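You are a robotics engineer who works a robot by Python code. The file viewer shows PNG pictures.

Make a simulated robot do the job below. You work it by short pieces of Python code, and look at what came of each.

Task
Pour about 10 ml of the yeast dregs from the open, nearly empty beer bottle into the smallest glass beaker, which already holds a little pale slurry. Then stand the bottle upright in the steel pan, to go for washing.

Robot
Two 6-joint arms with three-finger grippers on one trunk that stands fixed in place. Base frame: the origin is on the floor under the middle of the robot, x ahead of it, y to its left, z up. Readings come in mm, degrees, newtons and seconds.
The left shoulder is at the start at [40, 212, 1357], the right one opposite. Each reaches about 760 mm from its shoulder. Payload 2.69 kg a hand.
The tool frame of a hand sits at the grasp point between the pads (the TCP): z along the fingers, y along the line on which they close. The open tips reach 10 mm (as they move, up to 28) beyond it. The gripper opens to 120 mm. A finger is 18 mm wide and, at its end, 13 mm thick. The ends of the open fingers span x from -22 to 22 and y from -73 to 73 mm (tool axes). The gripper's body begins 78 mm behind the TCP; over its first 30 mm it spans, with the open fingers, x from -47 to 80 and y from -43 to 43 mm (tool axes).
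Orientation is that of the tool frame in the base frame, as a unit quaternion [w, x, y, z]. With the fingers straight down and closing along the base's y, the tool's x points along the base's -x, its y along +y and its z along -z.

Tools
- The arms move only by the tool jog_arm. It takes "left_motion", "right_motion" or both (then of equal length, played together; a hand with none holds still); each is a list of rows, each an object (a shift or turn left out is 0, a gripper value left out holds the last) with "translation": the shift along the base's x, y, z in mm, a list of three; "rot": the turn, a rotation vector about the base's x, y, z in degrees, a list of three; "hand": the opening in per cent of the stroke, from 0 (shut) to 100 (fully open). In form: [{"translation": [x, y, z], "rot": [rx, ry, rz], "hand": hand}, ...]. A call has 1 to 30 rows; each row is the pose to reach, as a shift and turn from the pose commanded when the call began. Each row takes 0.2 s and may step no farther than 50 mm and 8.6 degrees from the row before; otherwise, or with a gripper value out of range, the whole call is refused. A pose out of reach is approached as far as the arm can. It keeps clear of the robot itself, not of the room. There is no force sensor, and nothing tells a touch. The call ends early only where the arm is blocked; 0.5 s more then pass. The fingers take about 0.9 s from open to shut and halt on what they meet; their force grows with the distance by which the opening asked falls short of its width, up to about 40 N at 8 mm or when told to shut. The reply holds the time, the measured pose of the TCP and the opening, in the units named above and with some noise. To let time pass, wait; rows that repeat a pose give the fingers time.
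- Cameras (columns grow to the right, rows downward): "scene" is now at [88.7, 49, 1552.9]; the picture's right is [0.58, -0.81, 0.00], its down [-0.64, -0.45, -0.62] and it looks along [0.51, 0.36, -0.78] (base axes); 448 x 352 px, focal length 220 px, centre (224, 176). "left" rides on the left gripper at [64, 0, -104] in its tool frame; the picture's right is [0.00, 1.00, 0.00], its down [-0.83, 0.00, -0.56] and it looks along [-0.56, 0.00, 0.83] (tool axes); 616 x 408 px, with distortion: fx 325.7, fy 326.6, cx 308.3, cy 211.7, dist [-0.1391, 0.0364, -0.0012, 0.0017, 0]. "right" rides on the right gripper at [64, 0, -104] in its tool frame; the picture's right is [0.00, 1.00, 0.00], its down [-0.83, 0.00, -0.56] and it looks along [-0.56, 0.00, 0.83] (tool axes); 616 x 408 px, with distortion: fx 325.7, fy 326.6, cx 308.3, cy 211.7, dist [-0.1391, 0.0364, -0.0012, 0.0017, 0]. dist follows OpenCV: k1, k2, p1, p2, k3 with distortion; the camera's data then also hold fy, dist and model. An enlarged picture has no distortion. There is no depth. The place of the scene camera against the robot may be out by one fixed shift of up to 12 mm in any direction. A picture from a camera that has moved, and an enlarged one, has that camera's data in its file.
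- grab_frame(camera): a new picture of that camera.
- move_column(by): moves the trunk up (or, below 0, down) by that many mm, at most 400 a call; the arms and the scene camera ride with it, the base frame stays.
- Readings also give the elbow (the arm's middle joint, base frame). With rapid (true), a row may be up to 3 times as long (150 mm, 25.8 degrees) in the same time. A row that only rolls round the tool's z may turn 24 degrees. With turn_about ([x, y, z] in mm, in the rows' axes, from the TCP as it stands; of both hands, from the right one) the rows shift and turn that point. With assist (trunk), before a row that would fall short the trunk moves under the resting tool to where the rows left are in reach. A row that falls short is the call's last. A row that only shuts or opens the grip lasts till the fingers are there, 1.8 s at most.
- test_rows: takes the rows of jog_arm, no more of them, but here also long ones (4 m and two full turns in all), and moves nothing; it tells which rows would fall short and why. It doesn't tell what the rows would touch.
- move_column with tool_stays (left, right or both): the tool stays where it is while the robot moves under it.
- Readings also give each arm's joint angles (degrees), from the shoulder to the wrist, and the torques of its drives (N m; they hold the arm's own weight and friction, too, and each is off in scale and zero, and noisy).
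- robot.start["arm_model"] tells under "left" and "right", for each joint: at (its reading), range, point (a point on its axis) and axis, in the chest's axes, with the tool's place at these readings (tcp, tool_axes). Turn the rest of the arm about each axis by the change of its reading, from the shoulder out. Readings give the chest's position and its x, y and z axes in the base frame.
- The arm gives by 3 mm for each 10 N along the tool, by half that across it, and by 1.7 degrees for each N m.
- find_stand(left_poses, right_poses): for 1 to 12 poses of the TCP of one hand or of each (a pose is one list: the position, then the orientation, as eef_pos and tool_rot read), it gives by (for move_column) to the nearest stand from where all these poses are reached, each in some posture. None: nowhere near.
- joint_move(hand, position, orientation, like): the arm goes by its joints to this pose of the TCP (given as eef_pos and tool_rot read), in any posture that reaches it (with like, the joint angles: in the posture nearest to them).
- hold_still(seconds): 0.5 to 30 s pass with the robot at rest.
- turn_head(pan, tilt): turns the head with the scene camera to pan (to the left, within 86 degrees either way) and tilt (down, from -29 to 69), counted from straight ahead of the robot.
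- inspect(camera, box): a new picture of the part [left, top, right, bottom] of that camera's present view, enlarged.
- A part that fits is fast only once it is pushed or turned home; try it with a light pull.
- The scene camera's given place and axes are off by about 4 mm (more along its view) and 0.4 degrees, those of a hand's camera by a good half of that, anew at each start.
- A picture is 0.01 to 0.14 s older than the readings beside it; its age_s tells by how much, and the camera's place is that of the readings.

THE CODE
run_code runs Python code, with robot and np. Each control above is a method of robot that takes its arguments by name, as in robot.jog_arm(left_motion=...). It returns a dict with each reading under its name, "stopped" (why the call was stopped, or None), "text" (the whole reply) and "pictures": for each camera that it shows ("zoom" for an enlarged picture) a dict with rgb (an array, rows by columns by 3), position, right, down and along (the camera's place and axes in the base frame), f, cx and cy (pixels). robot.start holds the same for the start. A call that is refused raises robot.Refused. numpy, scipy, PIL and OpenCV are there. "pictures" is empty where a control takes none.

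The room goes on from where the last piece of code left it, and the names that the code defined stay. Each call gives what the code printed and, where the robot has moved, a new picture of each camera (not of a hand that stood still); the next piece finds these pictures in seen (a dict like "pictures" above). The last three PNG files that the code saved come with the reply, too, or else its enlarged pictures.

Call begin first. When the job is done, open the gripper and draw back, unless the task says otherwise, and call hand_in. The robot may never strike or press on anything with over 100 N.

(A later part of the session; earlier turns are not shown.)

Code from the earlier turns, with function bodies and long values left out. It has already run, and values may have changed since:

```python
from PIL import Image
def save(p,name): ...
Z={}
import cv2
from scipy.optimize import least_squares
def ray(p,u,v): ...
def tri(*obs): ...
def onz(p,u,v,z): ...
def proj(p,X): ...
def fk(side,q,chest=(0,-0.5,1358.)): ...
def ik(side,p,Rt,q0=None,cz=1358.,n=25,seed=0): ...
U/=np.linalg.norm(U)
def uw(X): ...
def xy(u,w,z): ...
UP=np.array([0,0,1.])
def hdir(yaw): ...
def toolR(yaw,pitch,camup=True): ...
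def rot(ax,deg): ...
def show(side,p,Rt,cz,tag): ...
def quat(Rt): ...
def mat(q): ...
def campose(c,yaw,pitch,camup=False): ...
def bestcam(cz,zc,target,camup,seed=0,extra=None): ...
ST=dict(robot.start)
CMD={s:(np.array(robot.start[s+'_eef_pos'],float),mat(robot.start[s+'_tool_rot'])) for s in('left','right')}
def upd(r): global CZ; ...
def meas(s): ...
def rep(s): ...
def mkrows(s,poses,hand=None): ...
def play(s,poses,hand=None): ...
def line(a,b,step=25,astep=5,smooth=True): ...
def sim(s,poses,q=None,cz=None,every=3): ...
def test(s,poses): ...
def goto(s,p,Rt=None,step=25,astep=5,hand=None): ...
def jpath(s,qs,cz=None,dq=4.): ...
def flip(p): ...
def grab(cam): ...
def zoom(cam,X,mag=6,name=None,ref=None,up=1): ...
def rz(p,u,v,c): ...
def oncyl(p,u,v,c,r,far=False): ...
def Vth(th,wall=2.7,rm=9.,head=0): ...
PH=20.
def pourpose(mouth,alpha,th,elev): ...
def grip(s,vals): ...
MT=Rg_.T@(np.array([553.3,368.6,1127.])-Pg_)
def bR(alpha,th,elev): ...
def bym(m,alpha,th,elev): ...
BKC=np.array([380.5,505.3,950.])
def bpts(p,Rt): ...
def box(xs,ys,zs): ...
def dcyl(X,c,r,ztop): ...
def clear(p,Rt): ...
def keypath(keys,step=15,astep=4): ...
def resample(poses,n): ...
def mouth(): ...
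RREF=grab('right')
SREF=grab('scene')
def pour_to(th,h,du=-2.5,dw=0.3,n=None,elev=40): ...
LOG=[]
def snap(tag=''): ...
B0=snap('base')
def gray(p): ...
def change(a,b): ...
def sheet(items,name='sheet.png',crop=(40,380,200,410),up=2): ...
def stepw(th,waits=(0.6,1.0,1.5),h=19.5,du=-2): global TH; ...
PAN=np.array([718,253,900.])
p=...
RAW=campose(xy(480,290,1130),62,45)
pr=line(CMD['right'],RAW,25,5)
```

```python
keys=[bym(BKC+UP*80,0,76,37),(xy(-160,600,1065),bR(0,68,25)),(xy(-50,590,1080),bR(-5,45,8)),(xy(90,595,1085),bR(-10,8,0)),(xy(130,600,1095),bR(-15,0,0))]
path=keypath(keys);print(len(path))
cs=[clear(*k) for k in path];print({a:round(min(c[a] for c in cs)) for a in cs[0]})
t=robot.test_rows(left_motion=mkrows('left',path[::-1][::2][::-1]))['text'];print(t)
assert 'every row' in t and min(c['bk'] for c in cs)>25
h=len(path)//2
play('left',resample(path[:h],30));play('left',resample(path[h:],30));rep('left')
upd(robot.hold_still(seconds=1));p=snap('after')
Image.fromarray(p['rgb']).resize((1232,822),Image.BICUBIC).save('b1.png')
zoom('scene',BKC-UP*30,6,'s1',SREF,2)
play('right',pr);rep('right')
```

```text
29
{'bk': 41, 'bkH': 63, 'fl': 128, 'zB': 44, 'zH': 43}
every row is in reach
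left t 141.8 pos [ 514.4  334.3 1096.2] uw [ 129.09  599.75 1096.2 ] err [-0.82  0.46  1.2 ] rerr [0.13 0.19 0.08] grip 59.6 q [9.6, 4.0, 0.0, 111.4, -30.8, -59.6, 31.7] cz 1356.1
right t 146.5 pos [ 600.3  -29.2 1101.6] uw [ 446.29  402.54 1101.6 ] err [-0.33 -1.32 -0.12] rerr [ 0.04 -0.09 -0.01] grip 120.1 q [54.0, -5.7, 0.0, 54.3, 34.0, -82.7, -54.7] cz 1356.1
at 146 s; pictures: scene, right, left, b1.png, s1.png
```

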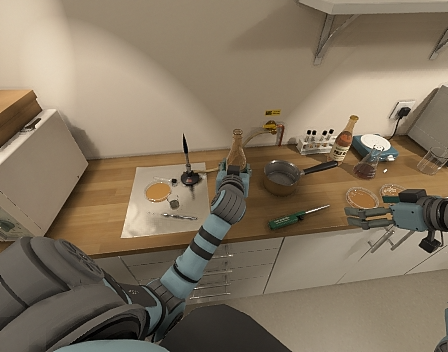

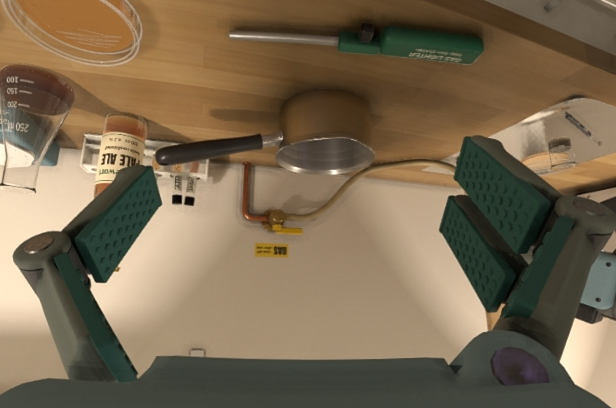

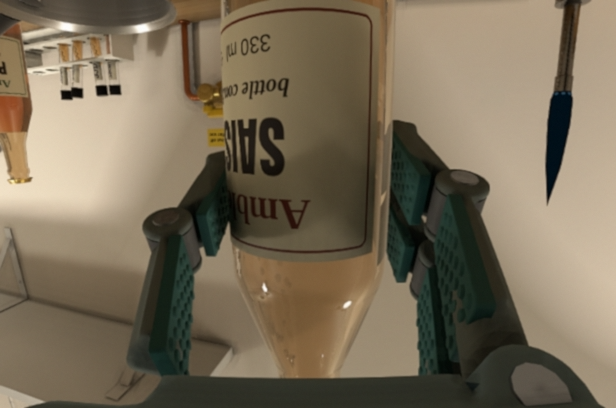

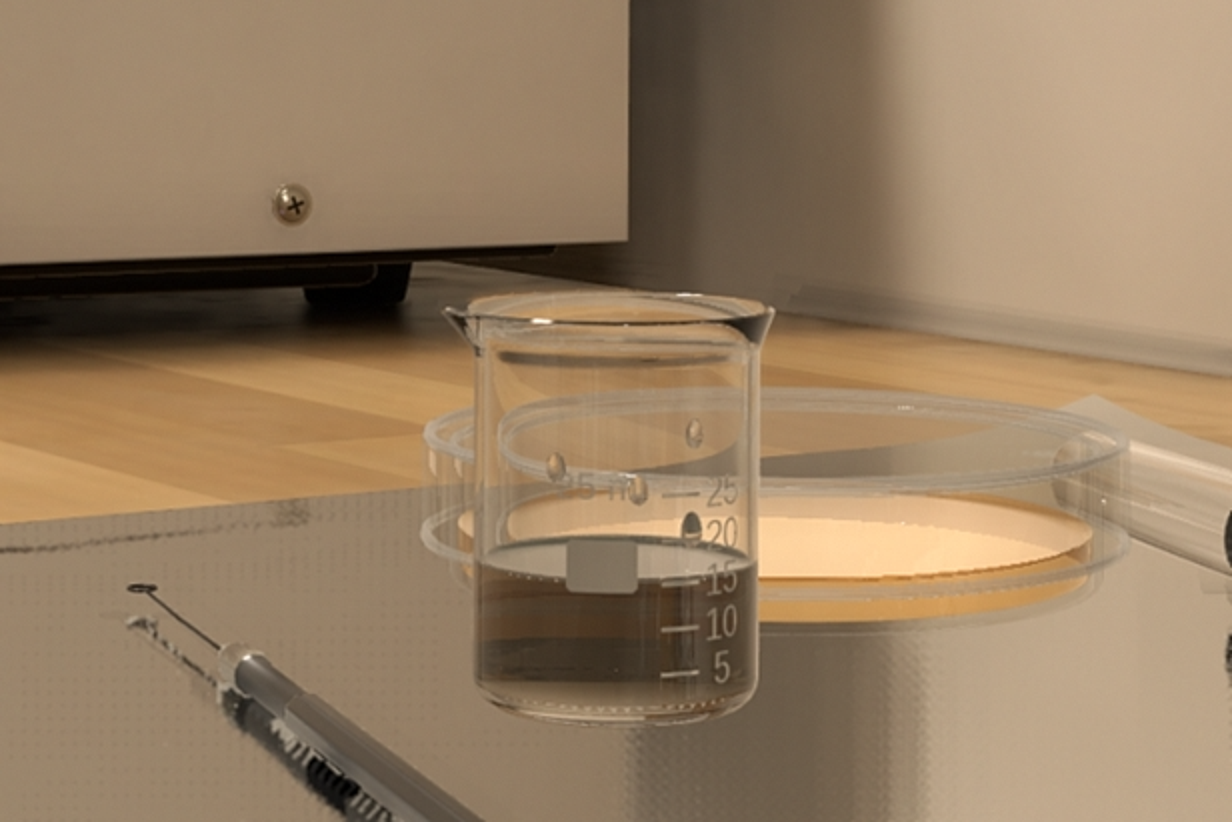

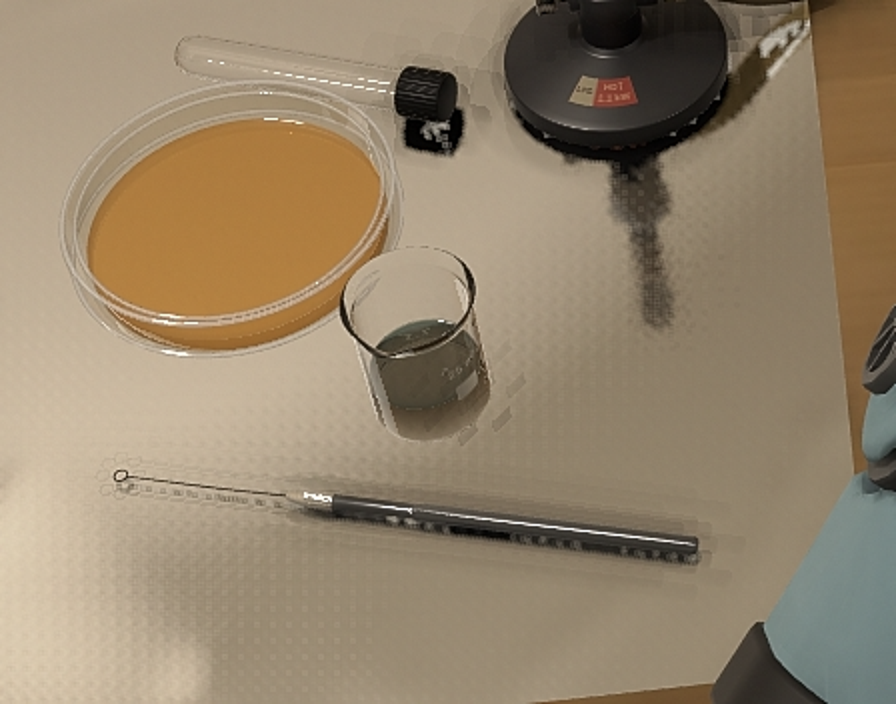

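```python
r=upd(robot.move_column(by=-90,tool_stays='both'));print(r['text'])
rep('left');rep('right')
ref=grab('right');zoom('right',PAN+UP*50,3,'rp1',ref,2)
zoom('scene',PAN+UP*50,5,'sp1',None,2)
m,a=mouth();zoom('right',m-a*212,6,'rbo4',ref,2);
```

```text
clock: 148.4
left_eef_pos: [513.9, 331.9, 1096.0]
left_tool_rot: [0.552, -0.213, 0.792, 0.151]
left_grip_width: 59.6
left_joint angles: [19.6, 4.7, 0.0, 121.9, -25.9, -77.5, 20.9]
left_joint torques: [10.15, 1.91, -0.55, 4.96, -0.73, 1.84, 0.04]
left_elbow: [162.8, 237.0, 1000.0]
right_eef_pos: [601.2, -29.5, 1102.1]
right_tool_rot: [0.329, -0.476, 0.792, 0.197]
right_grip_width: 120.1
right_joint angles: [61.9, -5.9, 0.0, 59.9, 34.0, -93.3, -46.7]
right_joint torques: [15.86, -0.77, 0.47, 5.94, 0.94, 0.66, 0.12]
right_elbow: [310.2, -177.7, 1153.8]
trunk travel left (down, up): [-394.0, 104.0]
chest position: [0.7, 0.2, 1268.3]
chest axes: [[1.0, 0.0, -0.0005], [0.0, 1.0, -0.0002], [0.0005, 0.0002, 1.0]]
head pan, tilt: [37.9, 45.0]
left t 148.4 pos [ 513.9  331.9 1096. ] uw [ 130.43  597.7  1096.  ] err [-1.32 -1.94  1.  ] rerr [0.11 0.28 0.1 ] grip 59.6 q [19.6, 4.7, 0.0, 121.9, -25.9, -77.5, 20.9] cz 1268.3
right t 148.4 pos [ 601.2  -29.5 1102.1] uw [ 447.14  402.96 1102.1 ] err [ 0.57 -1.62  0.38] rerr [ 0.04 -0.09 -0.01] grip 120.1 q [61.9, -5.9, 0.0, 59.9, 34.0, -93.3, -46.7] cz 1268.3
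at 148 s; pictures: scene, rp1.png, sp1.png, rbo4.png
```

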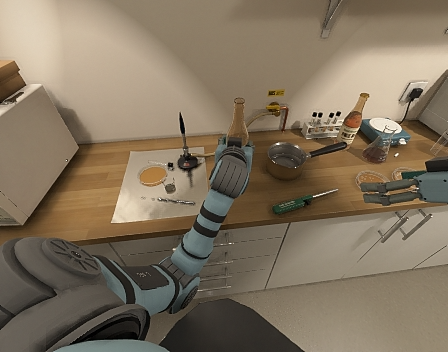

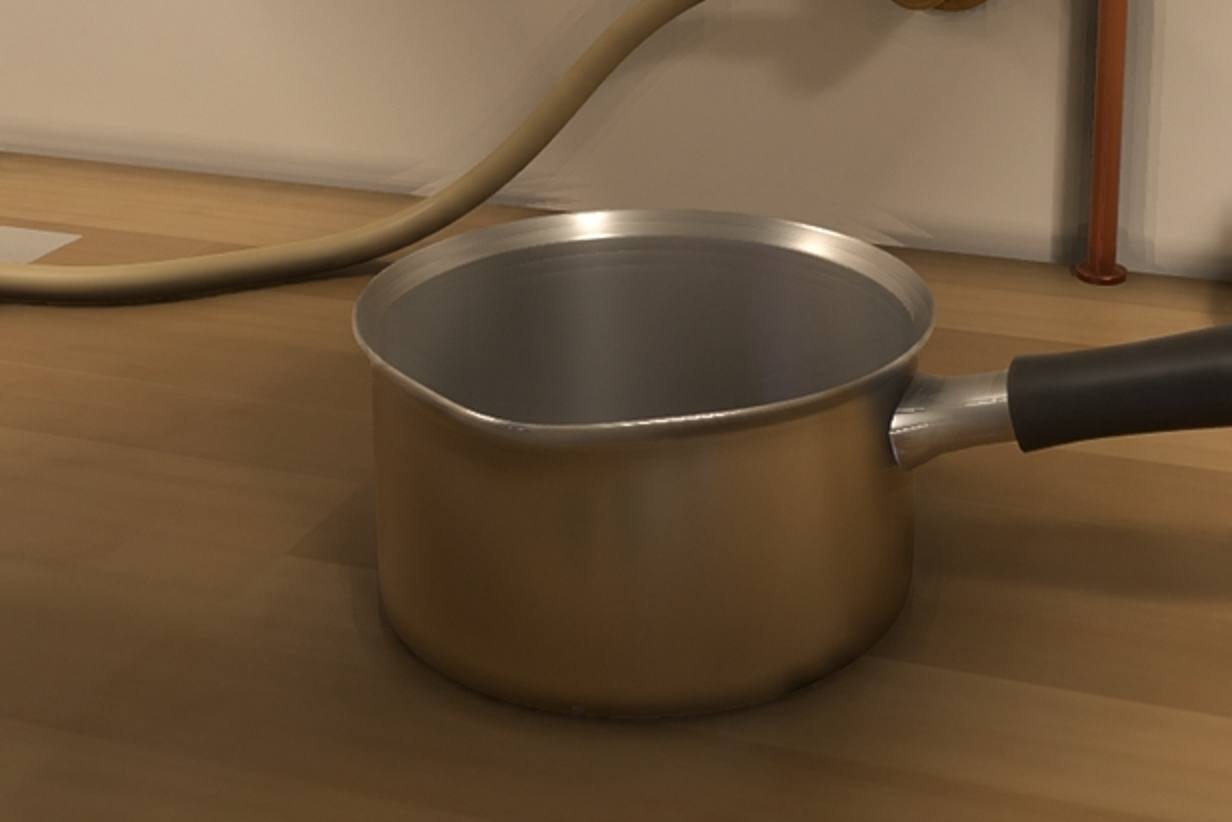

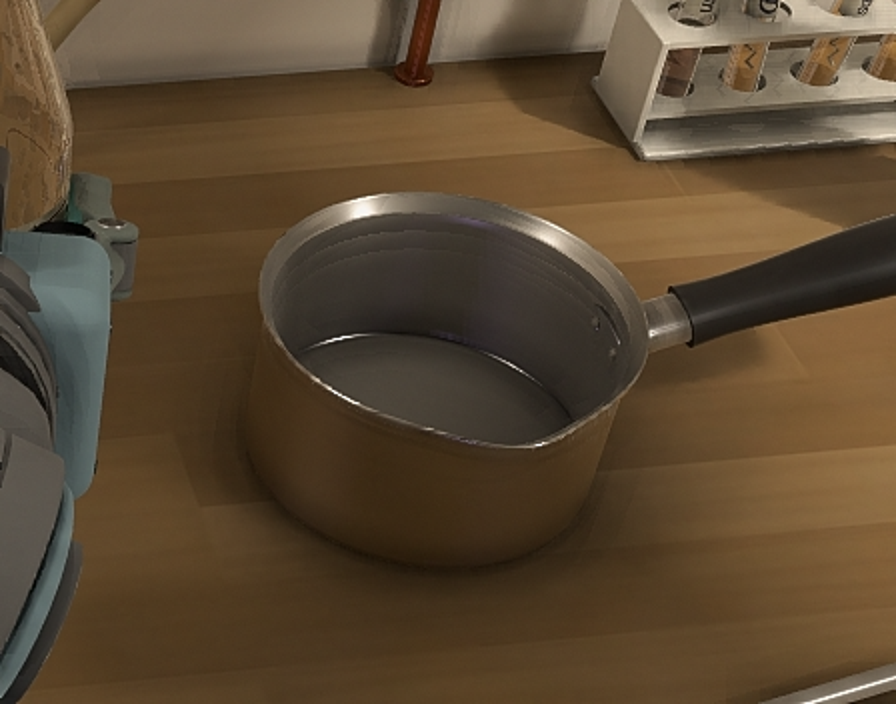

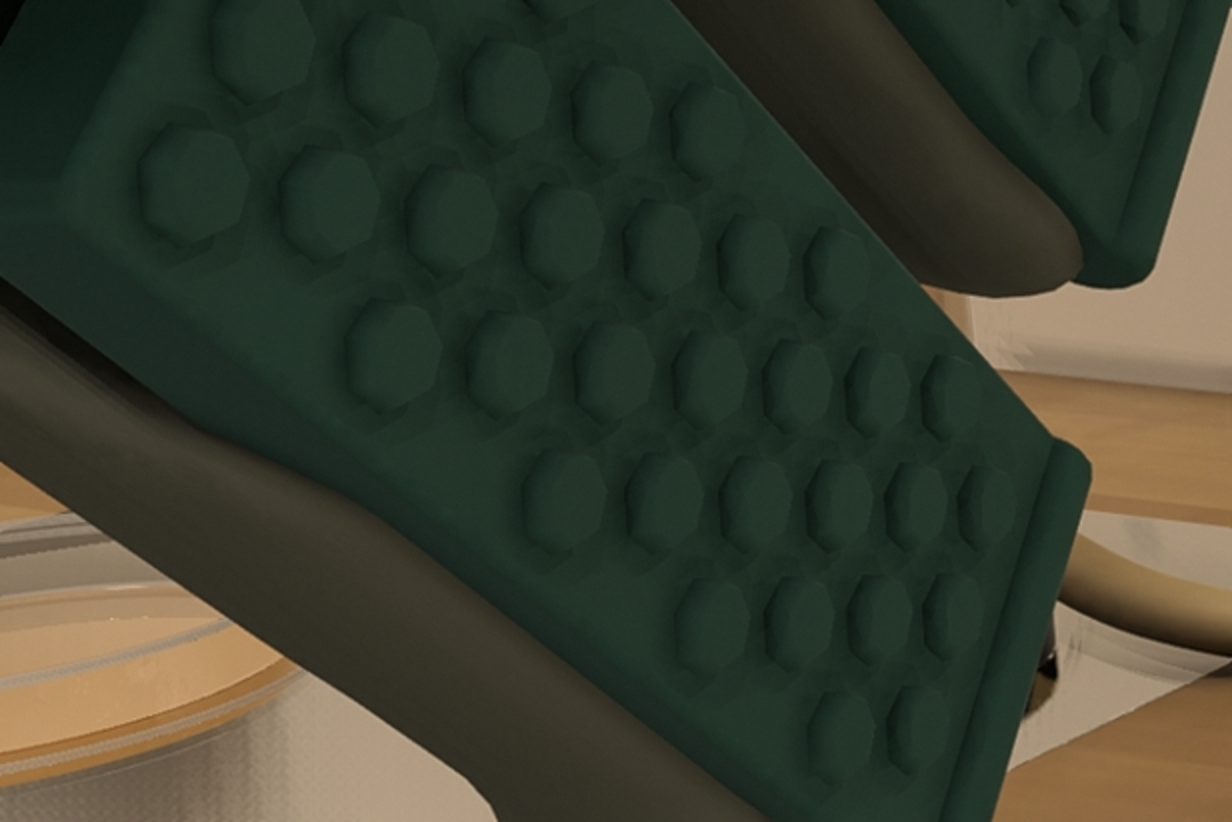

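```python
def fitc(p,pts,z):
    X=np.array([onz(p,u/2,v/2,z) for u,v in pts])[:,:2]
    o=least_squares(lambda c:np.linalg.norm(X-c[:2],axis=1)-c[2],[720,250,65]);return o.x,np.abs(o.fun).max()
pr_=[(353,320),(400,261),(500,223),(630,209),(780,220),(880,252),(935,310),(900,362),(800,400)]
ps_=[(259,290),(290,226),(400,192),(520,212),(610,270),(648,345),(600,410),(330,390),(275,340)]
for z in(962,966,970):print(z,fitc(Z['rp1'],pr_,z),fitc(Z['sp1'],ps_,z),uw(onz(Z['rp1'],515/2,429/2,z)))
print(fitc(Z['rp1'],[(380,600),(420,660),(520,705),(650,718),(780,697),(880,640)],903))
PY=12;Rp=toolR(PY,PH,False)
def atpan(c,zbase): # tool pose with the bottle's base centre at c
    return np.array([c[0],c[1],zbase+227.])-Rp@MT,Rp
PAN=np.array([718,252.,900])
path=line(CMD['left'],atpan(PAN,995),15,3);sim('left',path,every=4);test('left',path)
```

```text
962 (array([737.23, 280.67,  73.55]), np.float64(1.3327101237030234)) (array([727.03, 260.13,  69.95]), np.float64(1.6415863405799342)) [325.87 635.49 962.  ]
966 (array([732.71, 270.83,  71.8 ]), np.float64(1.3010724105869969)) (array([722.07, 258.54,  69.4 ]), np.float64(1.6287564936583578)) [329.58 627.31 966.  ]
970 (array([728.2 , 260.99,  70.06]), np.float64(1.2694359019615007)) (array([717.11, 256.94,  68.85]), np.float64(1.6159266144628646)) [333.29 619.13 970.  ]
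(array([724.59, 253.64,  63.95]), np.float64(0.18113621978208272))
0 [ 20.   5.   0. 121. -25. -77.  22.] e0.0 tcp [ 131.  600. 1095.] wr [  77.  400. 1170.] el [ -52.  285. 1003.]
4 [ 22.   4.   0. 116. -24. -74.  21.] e0.0 tcp [ 152.  609. 1095.] wr [  92.  411. 1170.] el [ -39.  290. 1009.]
8 [ 28.   2.   0. 106. -22. -68.  19.] e0.0 tcp [ 196.  627. 1094.] wr [ 122.  434. 1169.] el [ -14.  301. 1023.]
12 [ 36.   1.   0.  92. -20. -60.  18.] e0.0 tcp [ 250.  649. 1093.] wr [ 159.  463. 1168.] el [  13.  317. 1046.]
16 [ 43.  -0.   0.  76. -18. -52.  17.] e0.0 tcp [ 298.  669. 1092.] wr [ 193.  490. 1168.] el [  36.  334. 1074.]
20 [ 49.  -0.   0.  65. -17. -45.  16.] e0.0 tcp [ 326.  680. 1092.] wr [ 214.  506. 1167.] el [  50.  345. 1096.]
22 [ 50.  -0.   0.  63. -17. -45.  16.] e0.0 tcp [ 330.  682. 1092.] wr [ 216.  509. 1167.] el [  52.  346. 1100.]
every row is in reach
at 148 s; pictures: scene
```

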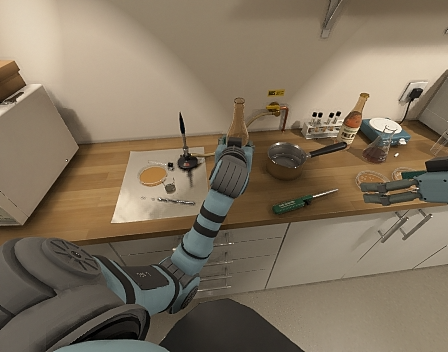

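```python
PAN=np.array([718,253.,900])
play('left',line(CMD['left'],atpan(PAN,1000),12,3));rep('left')
ref=grab('right');zoom('right',PAN+UP*100,2,'rp2',ref,2);zoom('scene',PAN+UP*80,4,'sp2',None,2)
m,a=mouth();print(m,a);zoom('right',m-a*215,6,'rbo4',ref,2);
```

```text
left t 154.6 pos [ 712.9  250.4 1097.5] uw [ 329.01  680.21 1097.5 ] err [-1.57 -1.81  0.81] rerr [-0.08 -0.11  0.13] grip 59.6 q [49.5, -0.6, 0.0, 65.0, -16.6, -46.0, 15.8] cz 1268.3
[ 716.19  251.37 1227.82] [-0.  0.  1.]
at 155 s; pictures: scene, left, rp2.png, sp2.png, rbo4.png
```

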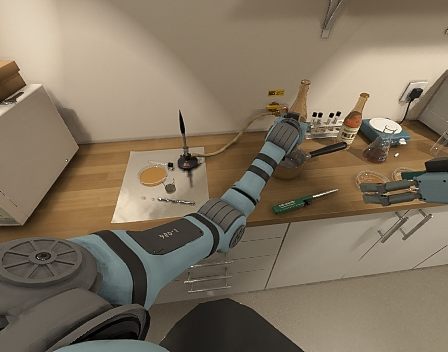

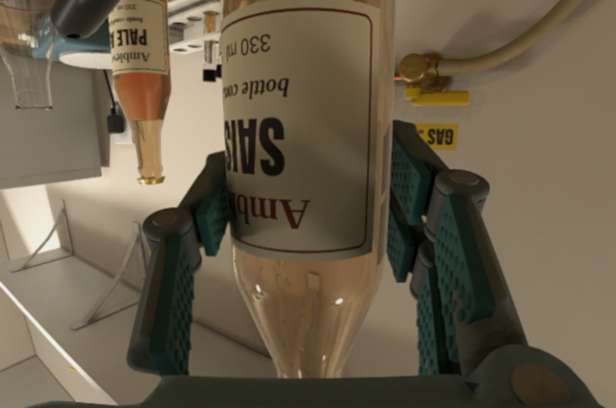

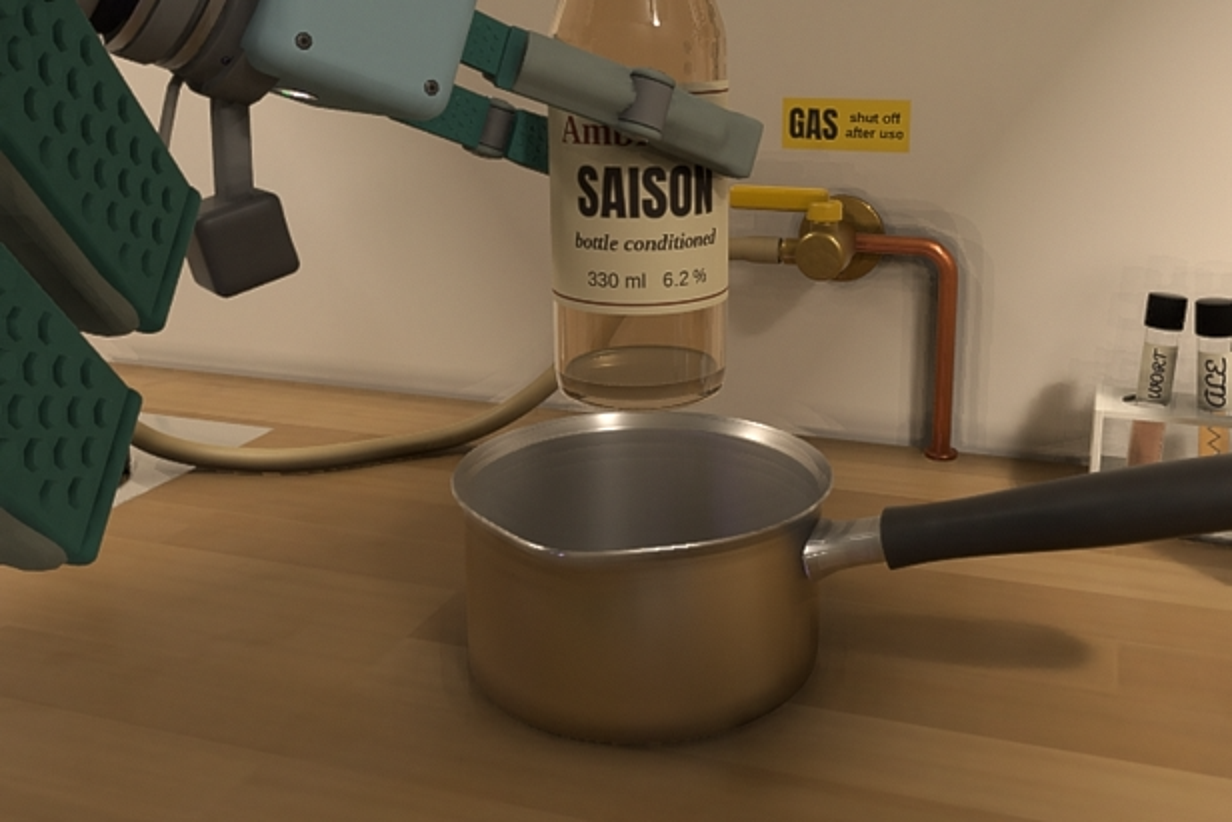

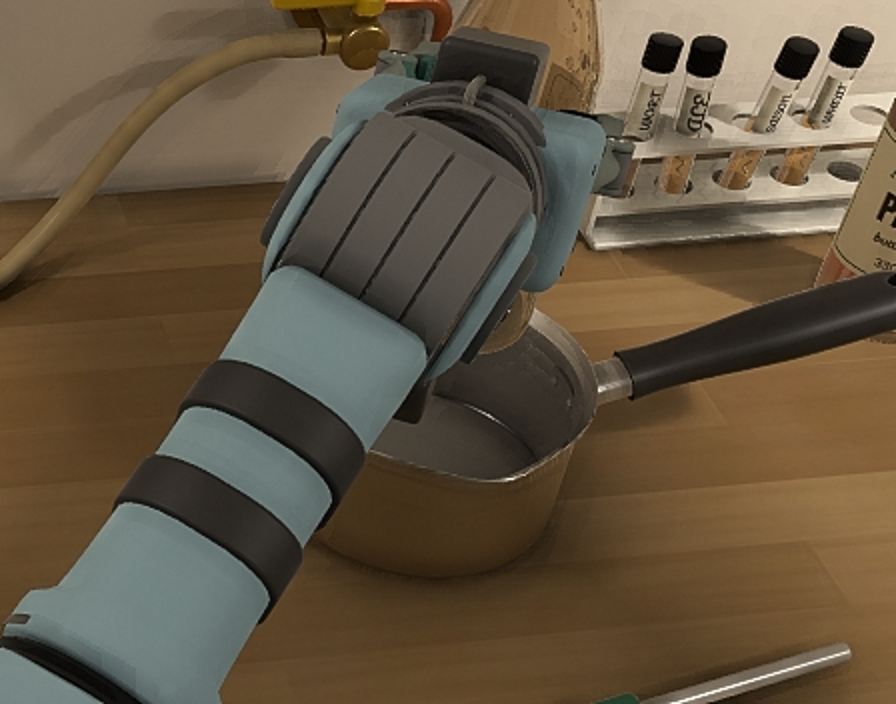

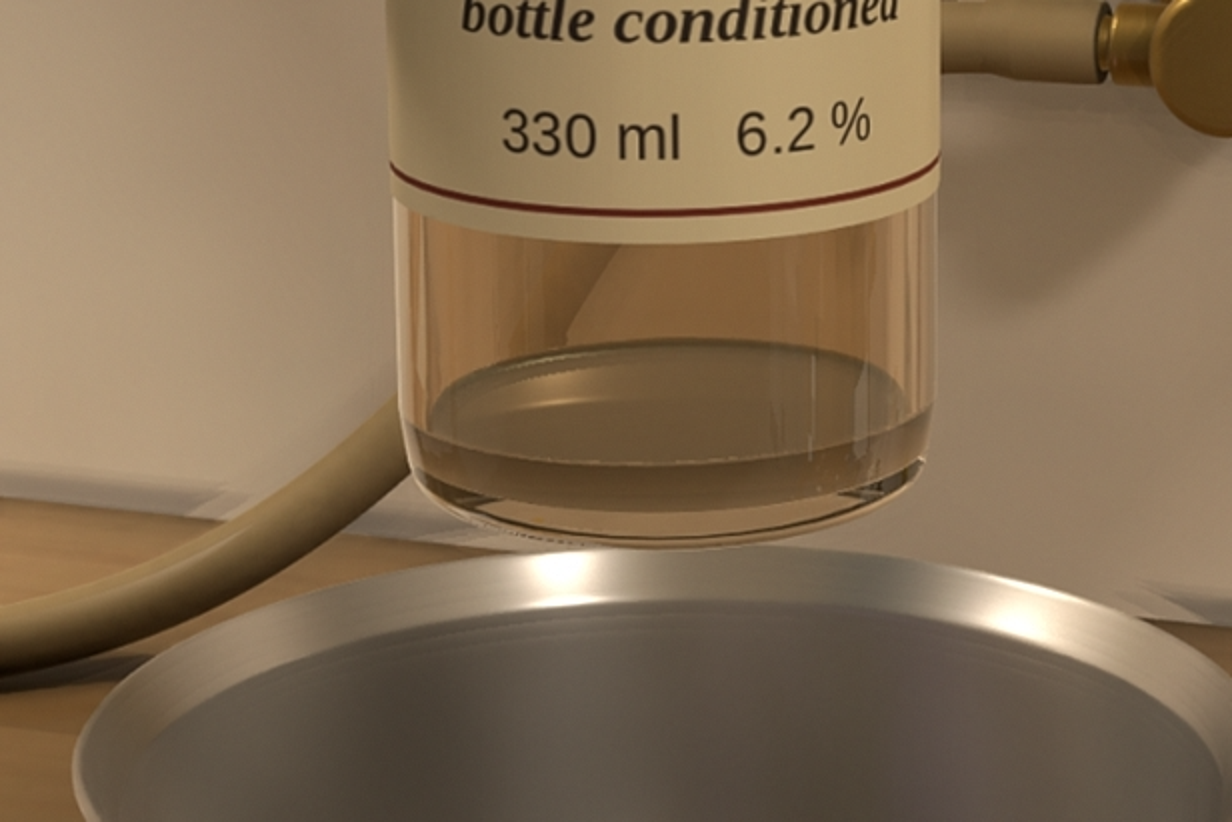

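```python
c0=np.array([558,368.]);c1=mouth()[0][:2]+np.array([5,0])
d0=oncyl(Z['rbo3'],668/2,555/2,c0,30.4)[2]-oncyl(Z['rbo3'],668/2,657/2,c0,28.5)[2]
d1=oncyl(Z['rbo4'],668/2,243/2,c1,30.4)[2]-oncyl(Z['rbo4'],668/2,465/2,c1,28.5)[2]
print(d0,d1,[(d1-d0)*np.pi*r*r/1000 for r in(26,27,28)])
path=line(CMD['left'],atpan(PAN,940),10,3);test('left',path)
play('left',path);rep('left');zoom('right',PAN+UP*80,2,'rp2',ref,2)
play('left',line(CMD['left'],atpan(PAN,913),6,3));rep('left');print(ST['left_joint torques'])
zoom('right',PAN+UP*80,2,'rp3',ref,2);
```

```text
19.91705816226829 24.55562287646319 [np.float64(9.8509970406173), np.float64(10.623338524571025), np.float64(11.424824970183378)]
every row is in reach
left t 156.9 pos [ 712.9  250.5 1035.6] uw [ 328.94  680.28 1035.6 ] err [-1.57 -1.71 -1.09] rerr [-0.08 -0.11  0.13] grip 59.6 q [46.4, -0.6, 0.0, 56.5, -21.1, -35.0, 21.6] cz 1268.3
left t 159.0 pos [ 712.2  252.1 1010.9] uw [ 327.31  680.92 1010.9 ] err [-2.27 -0.11  1.21] rerr [-0.08 -0.11  0.13] grip 59.6 q [45.7, -0.5, 0.0, 51.6, -24.3, -29.7, 25.5] cz 1268.3
[16.64, -0.39, -0.23, 7.27, -0.49, 1.66, 0.06]
at 159 s; pictures: scene, left, rp2.png, rp3.png
```

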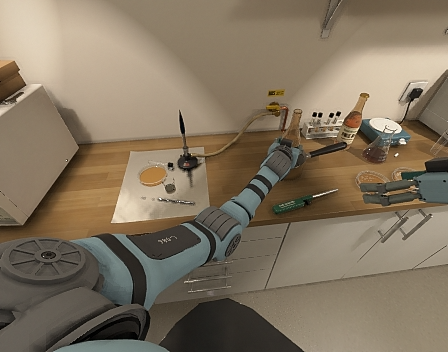

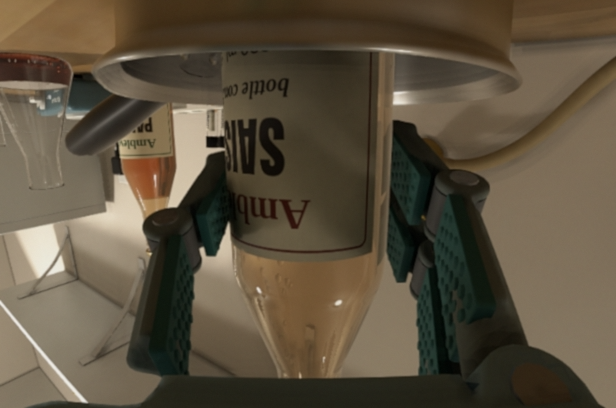

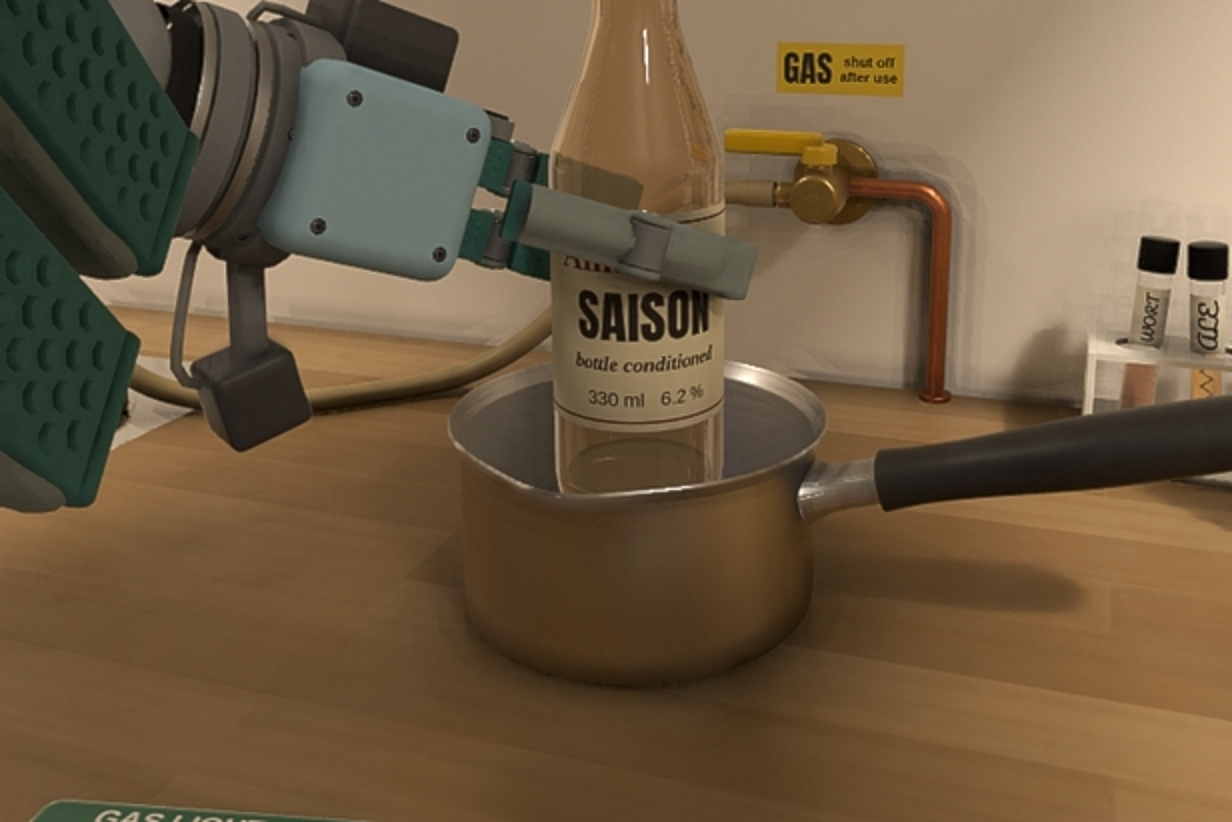

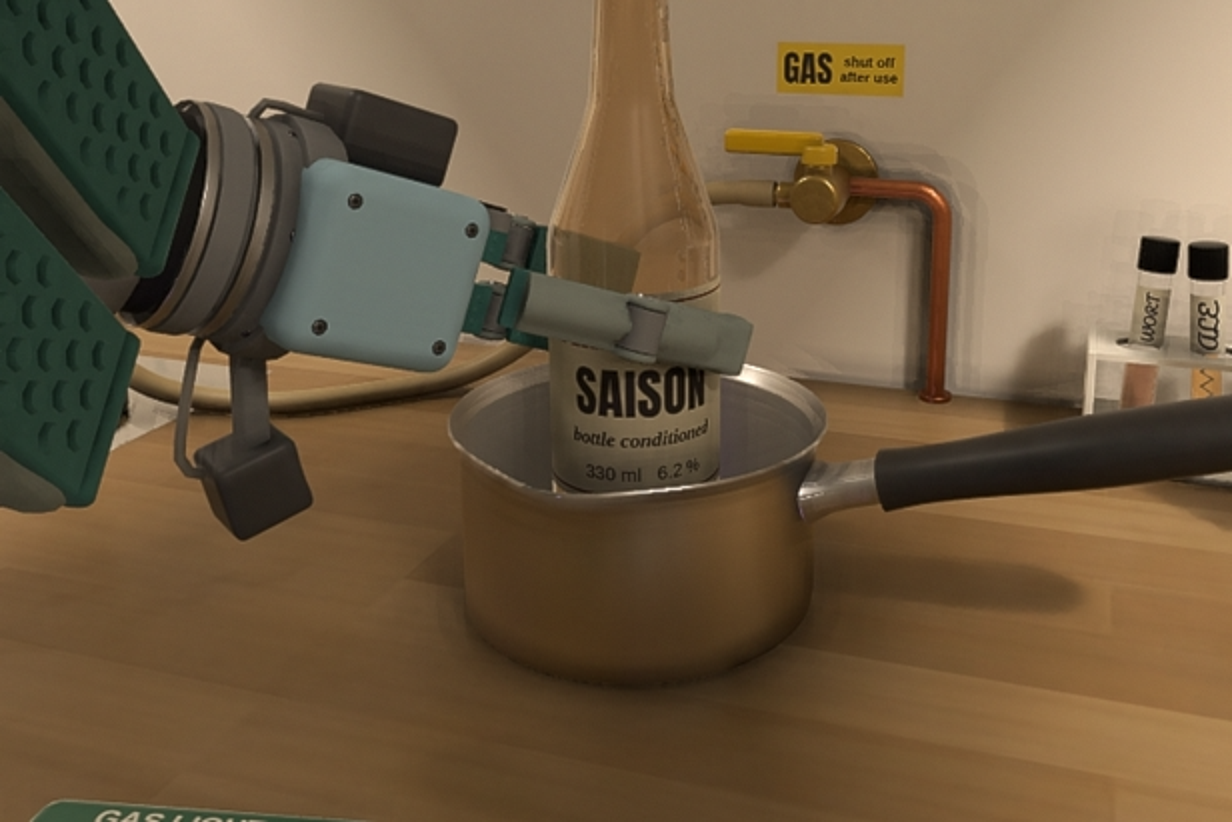

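```python
T0=np.array(ST['left_joint torques'])
for zb in(909,906,904,902.5,901,899.5):
    play('left',line(CMD['left'],atpan(PAN,zb),2,3));upd(robot.hold_still(seconds=0.5))
    T=np.array(ST['left_joint torques']);print(zb,ST['left_eef_pos'],T-T0)
    if T[5]-T0[5]<-0.35:break
zoom('right',PAN+UP*80,2,'rp3',ref,2);
```

```text
909 [712.7, 251.5, 1005.3] [-0.09  0.97 -0.08 -0.15  0.01  0.04 -0.01]
906 [712.6, 249.9, 1002.6] [-0.2   0.89 -0.04 -0.36  0.05  0.07 -0.05]
904 [713.1, 250.3, 1000.2] [ 0.11  0.86 -0.06 -0.43  0.04  0.06 -0.02]
902.5 [711.9, 251.6, 1002.5] [-2.06  0.1  -0.22 -1.54  0.14 -0.52  0.01]
at 164 s; pictures: scene, left, rp3.png
```

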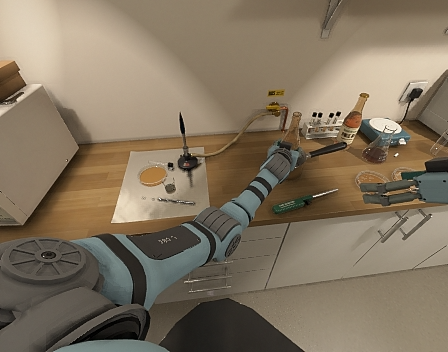

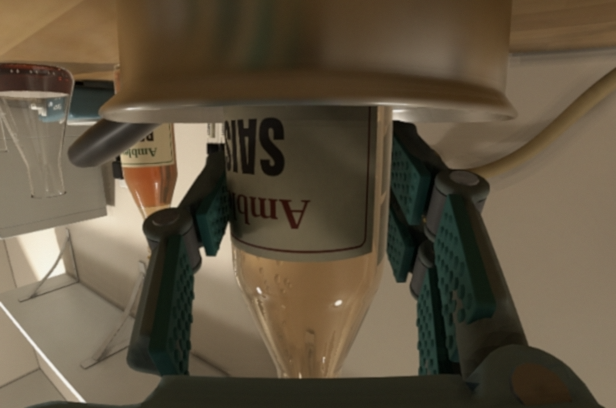

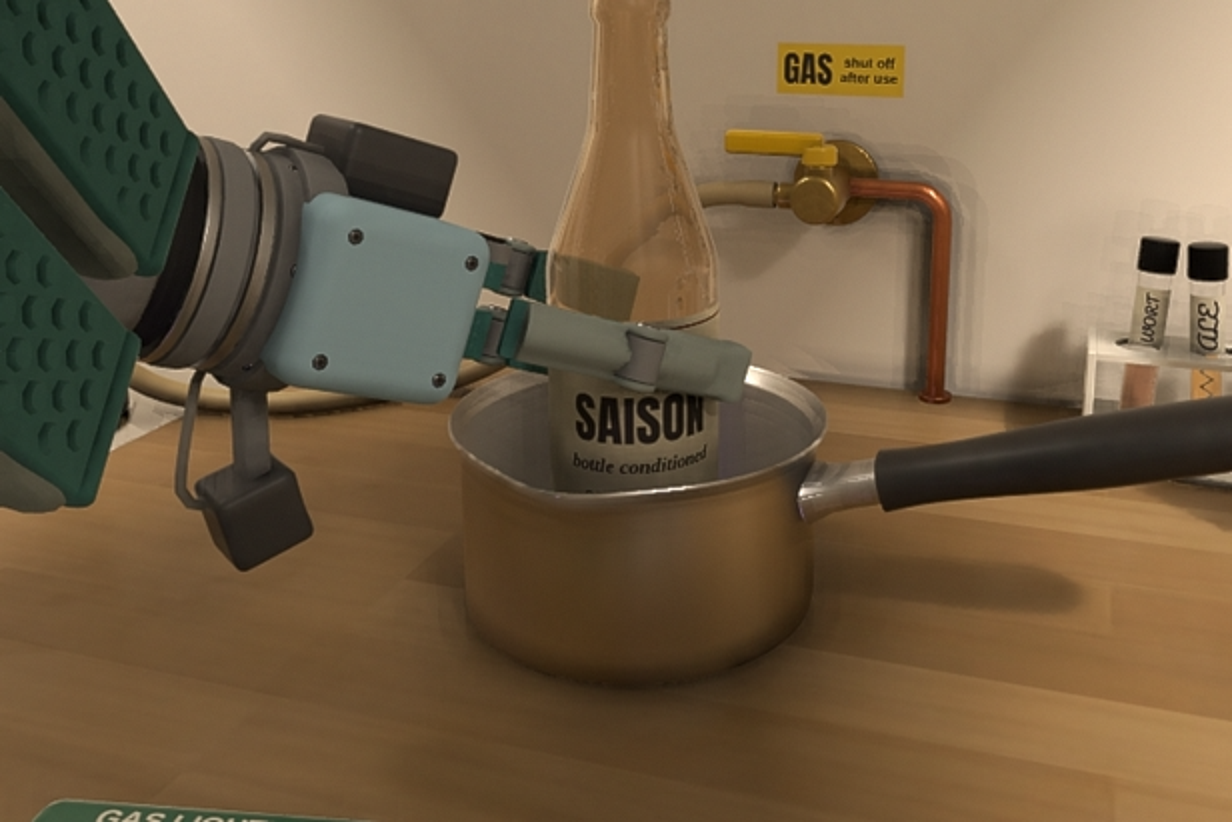

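```python
grip('left',[45,50,54,58,62,64,64,64]);upd(robot.hold_still(seconds=1))
zoom('right',PAN+UP*110,1.8,'rp3',ref,2);
```

```text
left t 166.8 pos [ 712.8  251.5 1000.6] uw [ 328.16  680.91 1000.6 ] err [-1.67 -0.71  1.41] rerr [-0.03  0.06  0.04] grip 77.4 q [45.7, -0.5, 0.0, 49.3, -26.0, -27.8, 27.3] cz 1268.4
at 168 s; pictures: scene, left, rp3.png
```

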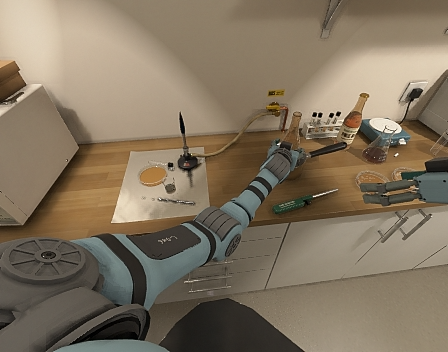

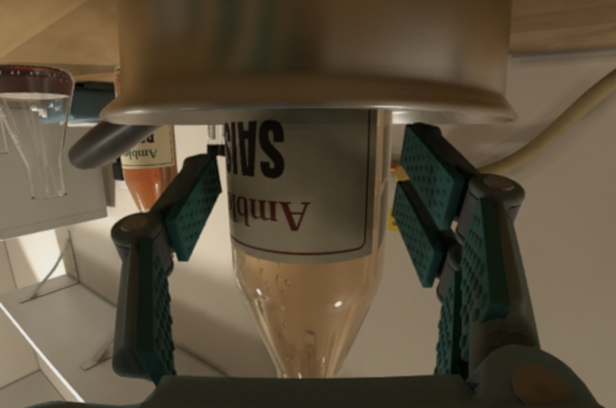

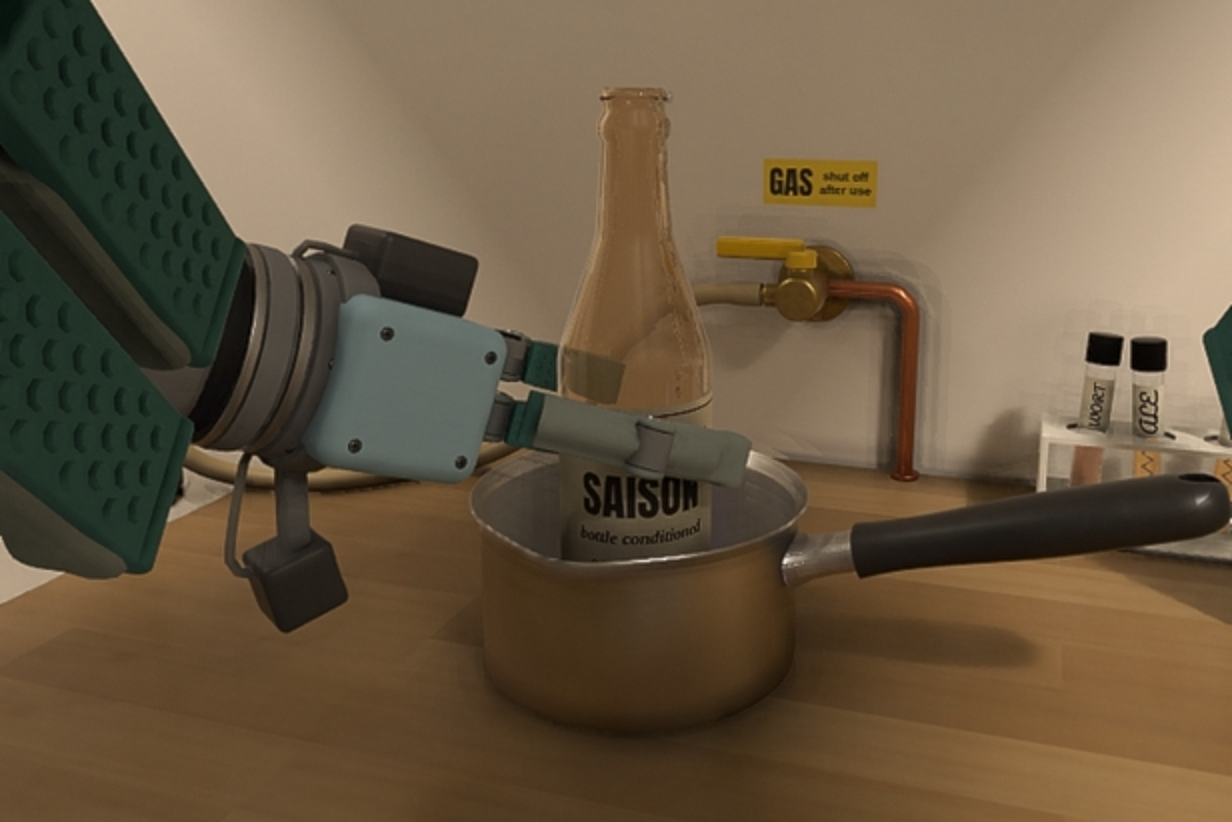

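```python
goto('left',CMD['left'][0]+UP*30-hdir(PY)*3,step=8)
grip('left',[80,100,100,100])
goto('left',CMD['left'][0]+UP*20-hdir(PY)*100,step=15)
pth=line(CMD['left'],(xy(190,480,1100),toolR(25,25,False)),20,4);t=robot.test_rows(left_motion=mkrows('left',pth))['text'];print(t)
if 'every row' in t: play('left',pth);rep('left')
upd(robot.hold_still(seconds=3))
zoom('right',PAN+UP*110,1.8,'rp3',None,2);
zoom('scene',xy(130,660,980),1.8,'sf',None,2);
```

```text
left t 169.3 pos [ 710.5  251.  1030.3] uw [ 326.88  678.94 1030.3 ] err [-1.03 -0.59  1.11] rerr [ 0.04  0.07 -0.06] grip 77.4 q [45.3, -0.7, 0.0, 57.2, -21.2, -34.8, 21.6] cz 1268.4
left t 170.7 pos [ 709.3  251.1 1030.3] uw [ 325.96  678.16 1030.3 ] err [-2.23 -0.49  1.11] rerr [ 0.04  0.07 -0.06] grip 120.2 q [45.5, -0.6, 0.0, 56.7, -21.4, -34.6, 21.8] cz 1268.4
left t 173.2 pos [ 612.5  230.3 1050.4] uw [ 271.98  595.16 1050.4 ] err [-1.22 -0.5   1.21] rerr [-0.05  0.06 -0.12] grip 120.2 q [26.3, -4.9, 0.0, 96.8, -18.4, -54.3, 11.7] cz 1268.3
left hand would fall short: row 5, 6, 7, 8, 9, 10, 11, 12 (row 5: the arm would meet the robot's body; short by 9.0 mm and 1.0 degrees; no clear posture reaches the last pose from here; it does with the tool turned by [-11.0, -5.0, -27.0] degrees about the base axes; with assist the robot looks for a place from which the rows are in reach)
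at 176 s; pictures: scene, left, rp3.png, sf.png
```

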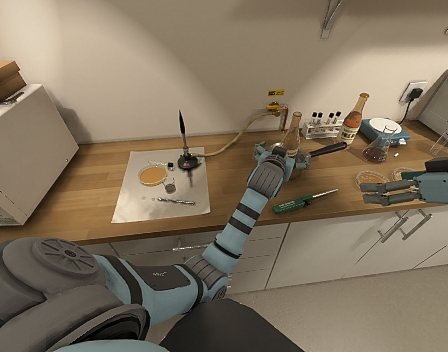

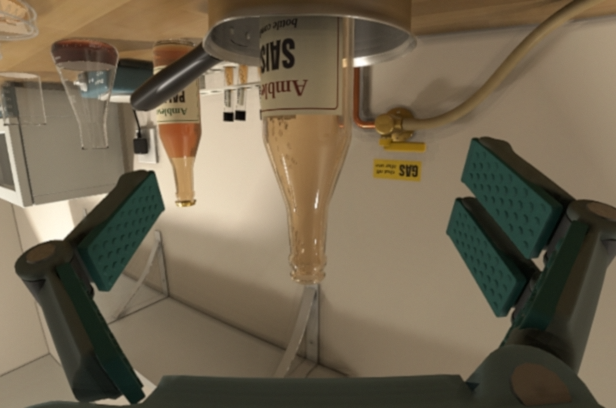

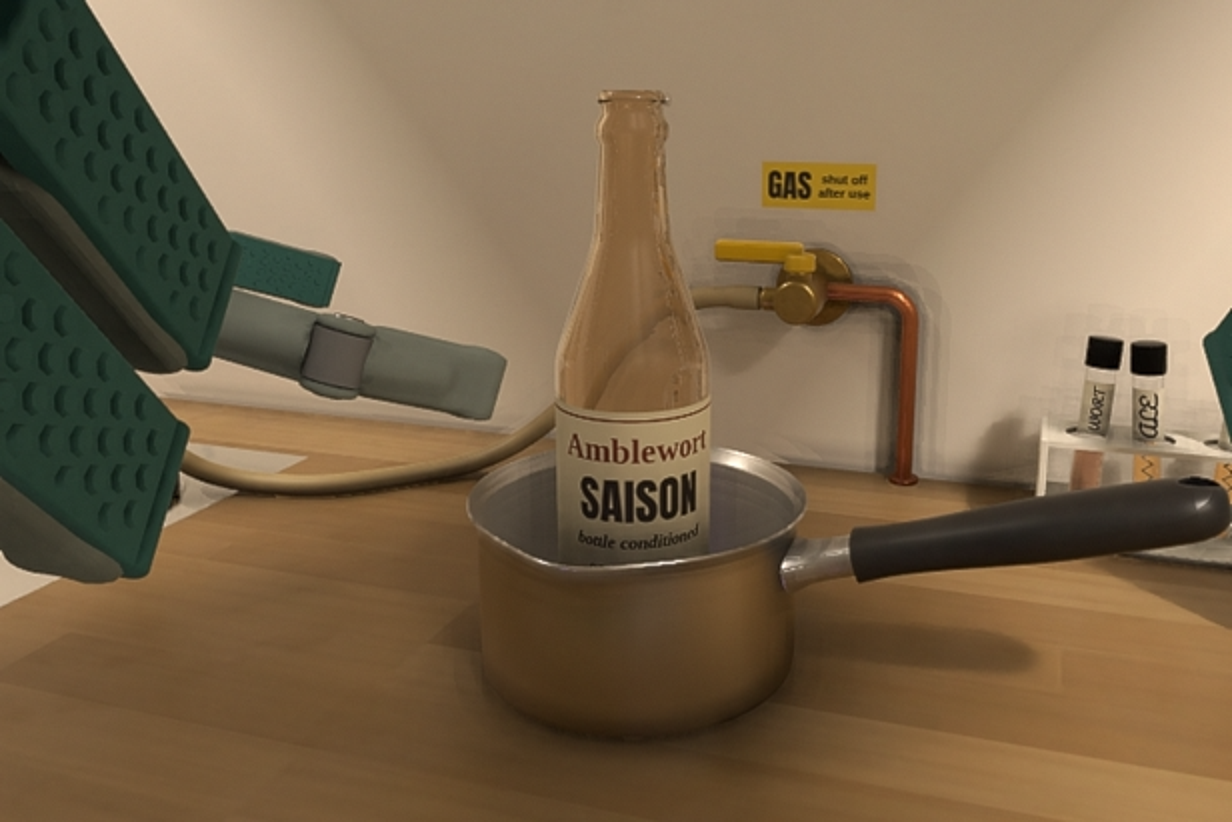

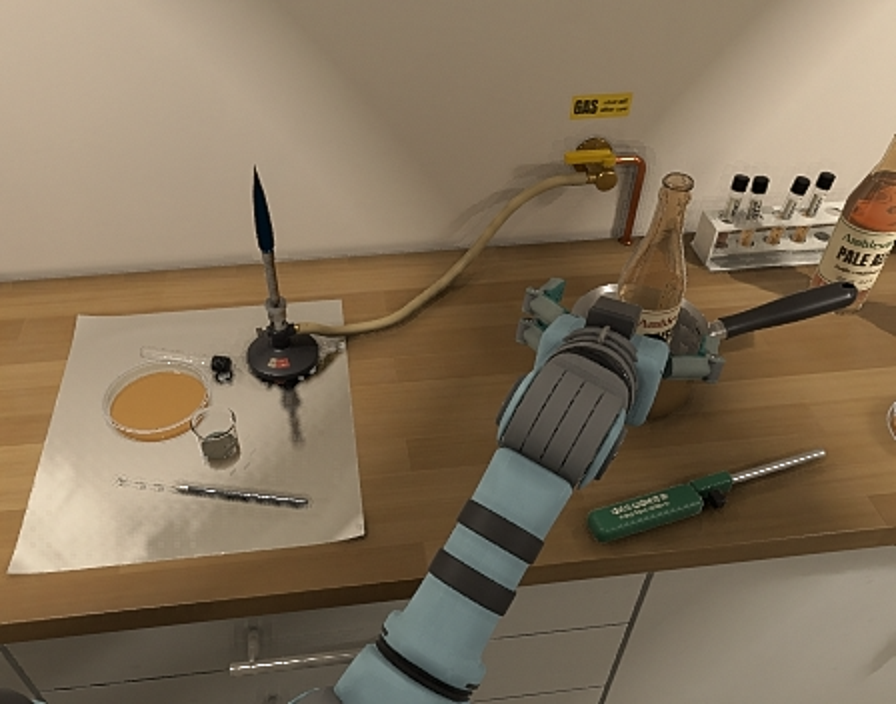

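```python
for tgt in [(xy(170,535,1085),toolR(10,22,False)),(xy(185,555,1085),toolR(10,22,False))]:
    pth=line(CMD['left'],tgt,20,4);t=robot.test_rows(left_motion=mkrows('left',pth))['text'];print(t)
    if 'every row' in t: play('left',pth);rep('left');break
r=upd(robot.move_column(by=80));print(r['left_eef_pos'],r['right_eef_pos'])
upd(robot.hold_still(seconds=2))
zoom('scene',PAN+UP*90,3,'sp',None,2);zoom('scene',BKC-UP*30,6,'sb2',None,2);zoom('right',BKC-UP*25,6,'rb9',None,2);
```

```text
every row is in reach
left t 178.6 pos [ 496.9  257.4 1084.9] uw [ 170.9   532.88 1084.9 ] err [-0.86 -2.14 -0.1 ] rerr [-0.14 -0.16  0.28] grip 120.2 q [13.0, 3.7, 0.0, 131.4, -7.5, -77.1, 8.7] cz 1268.3
[495.8, 258.1, 1164.7] [599.9, -29.6, 1182.1]
at 182 s; pictures: scene, right, left, sp.png, sb2.png, rb9.png
```

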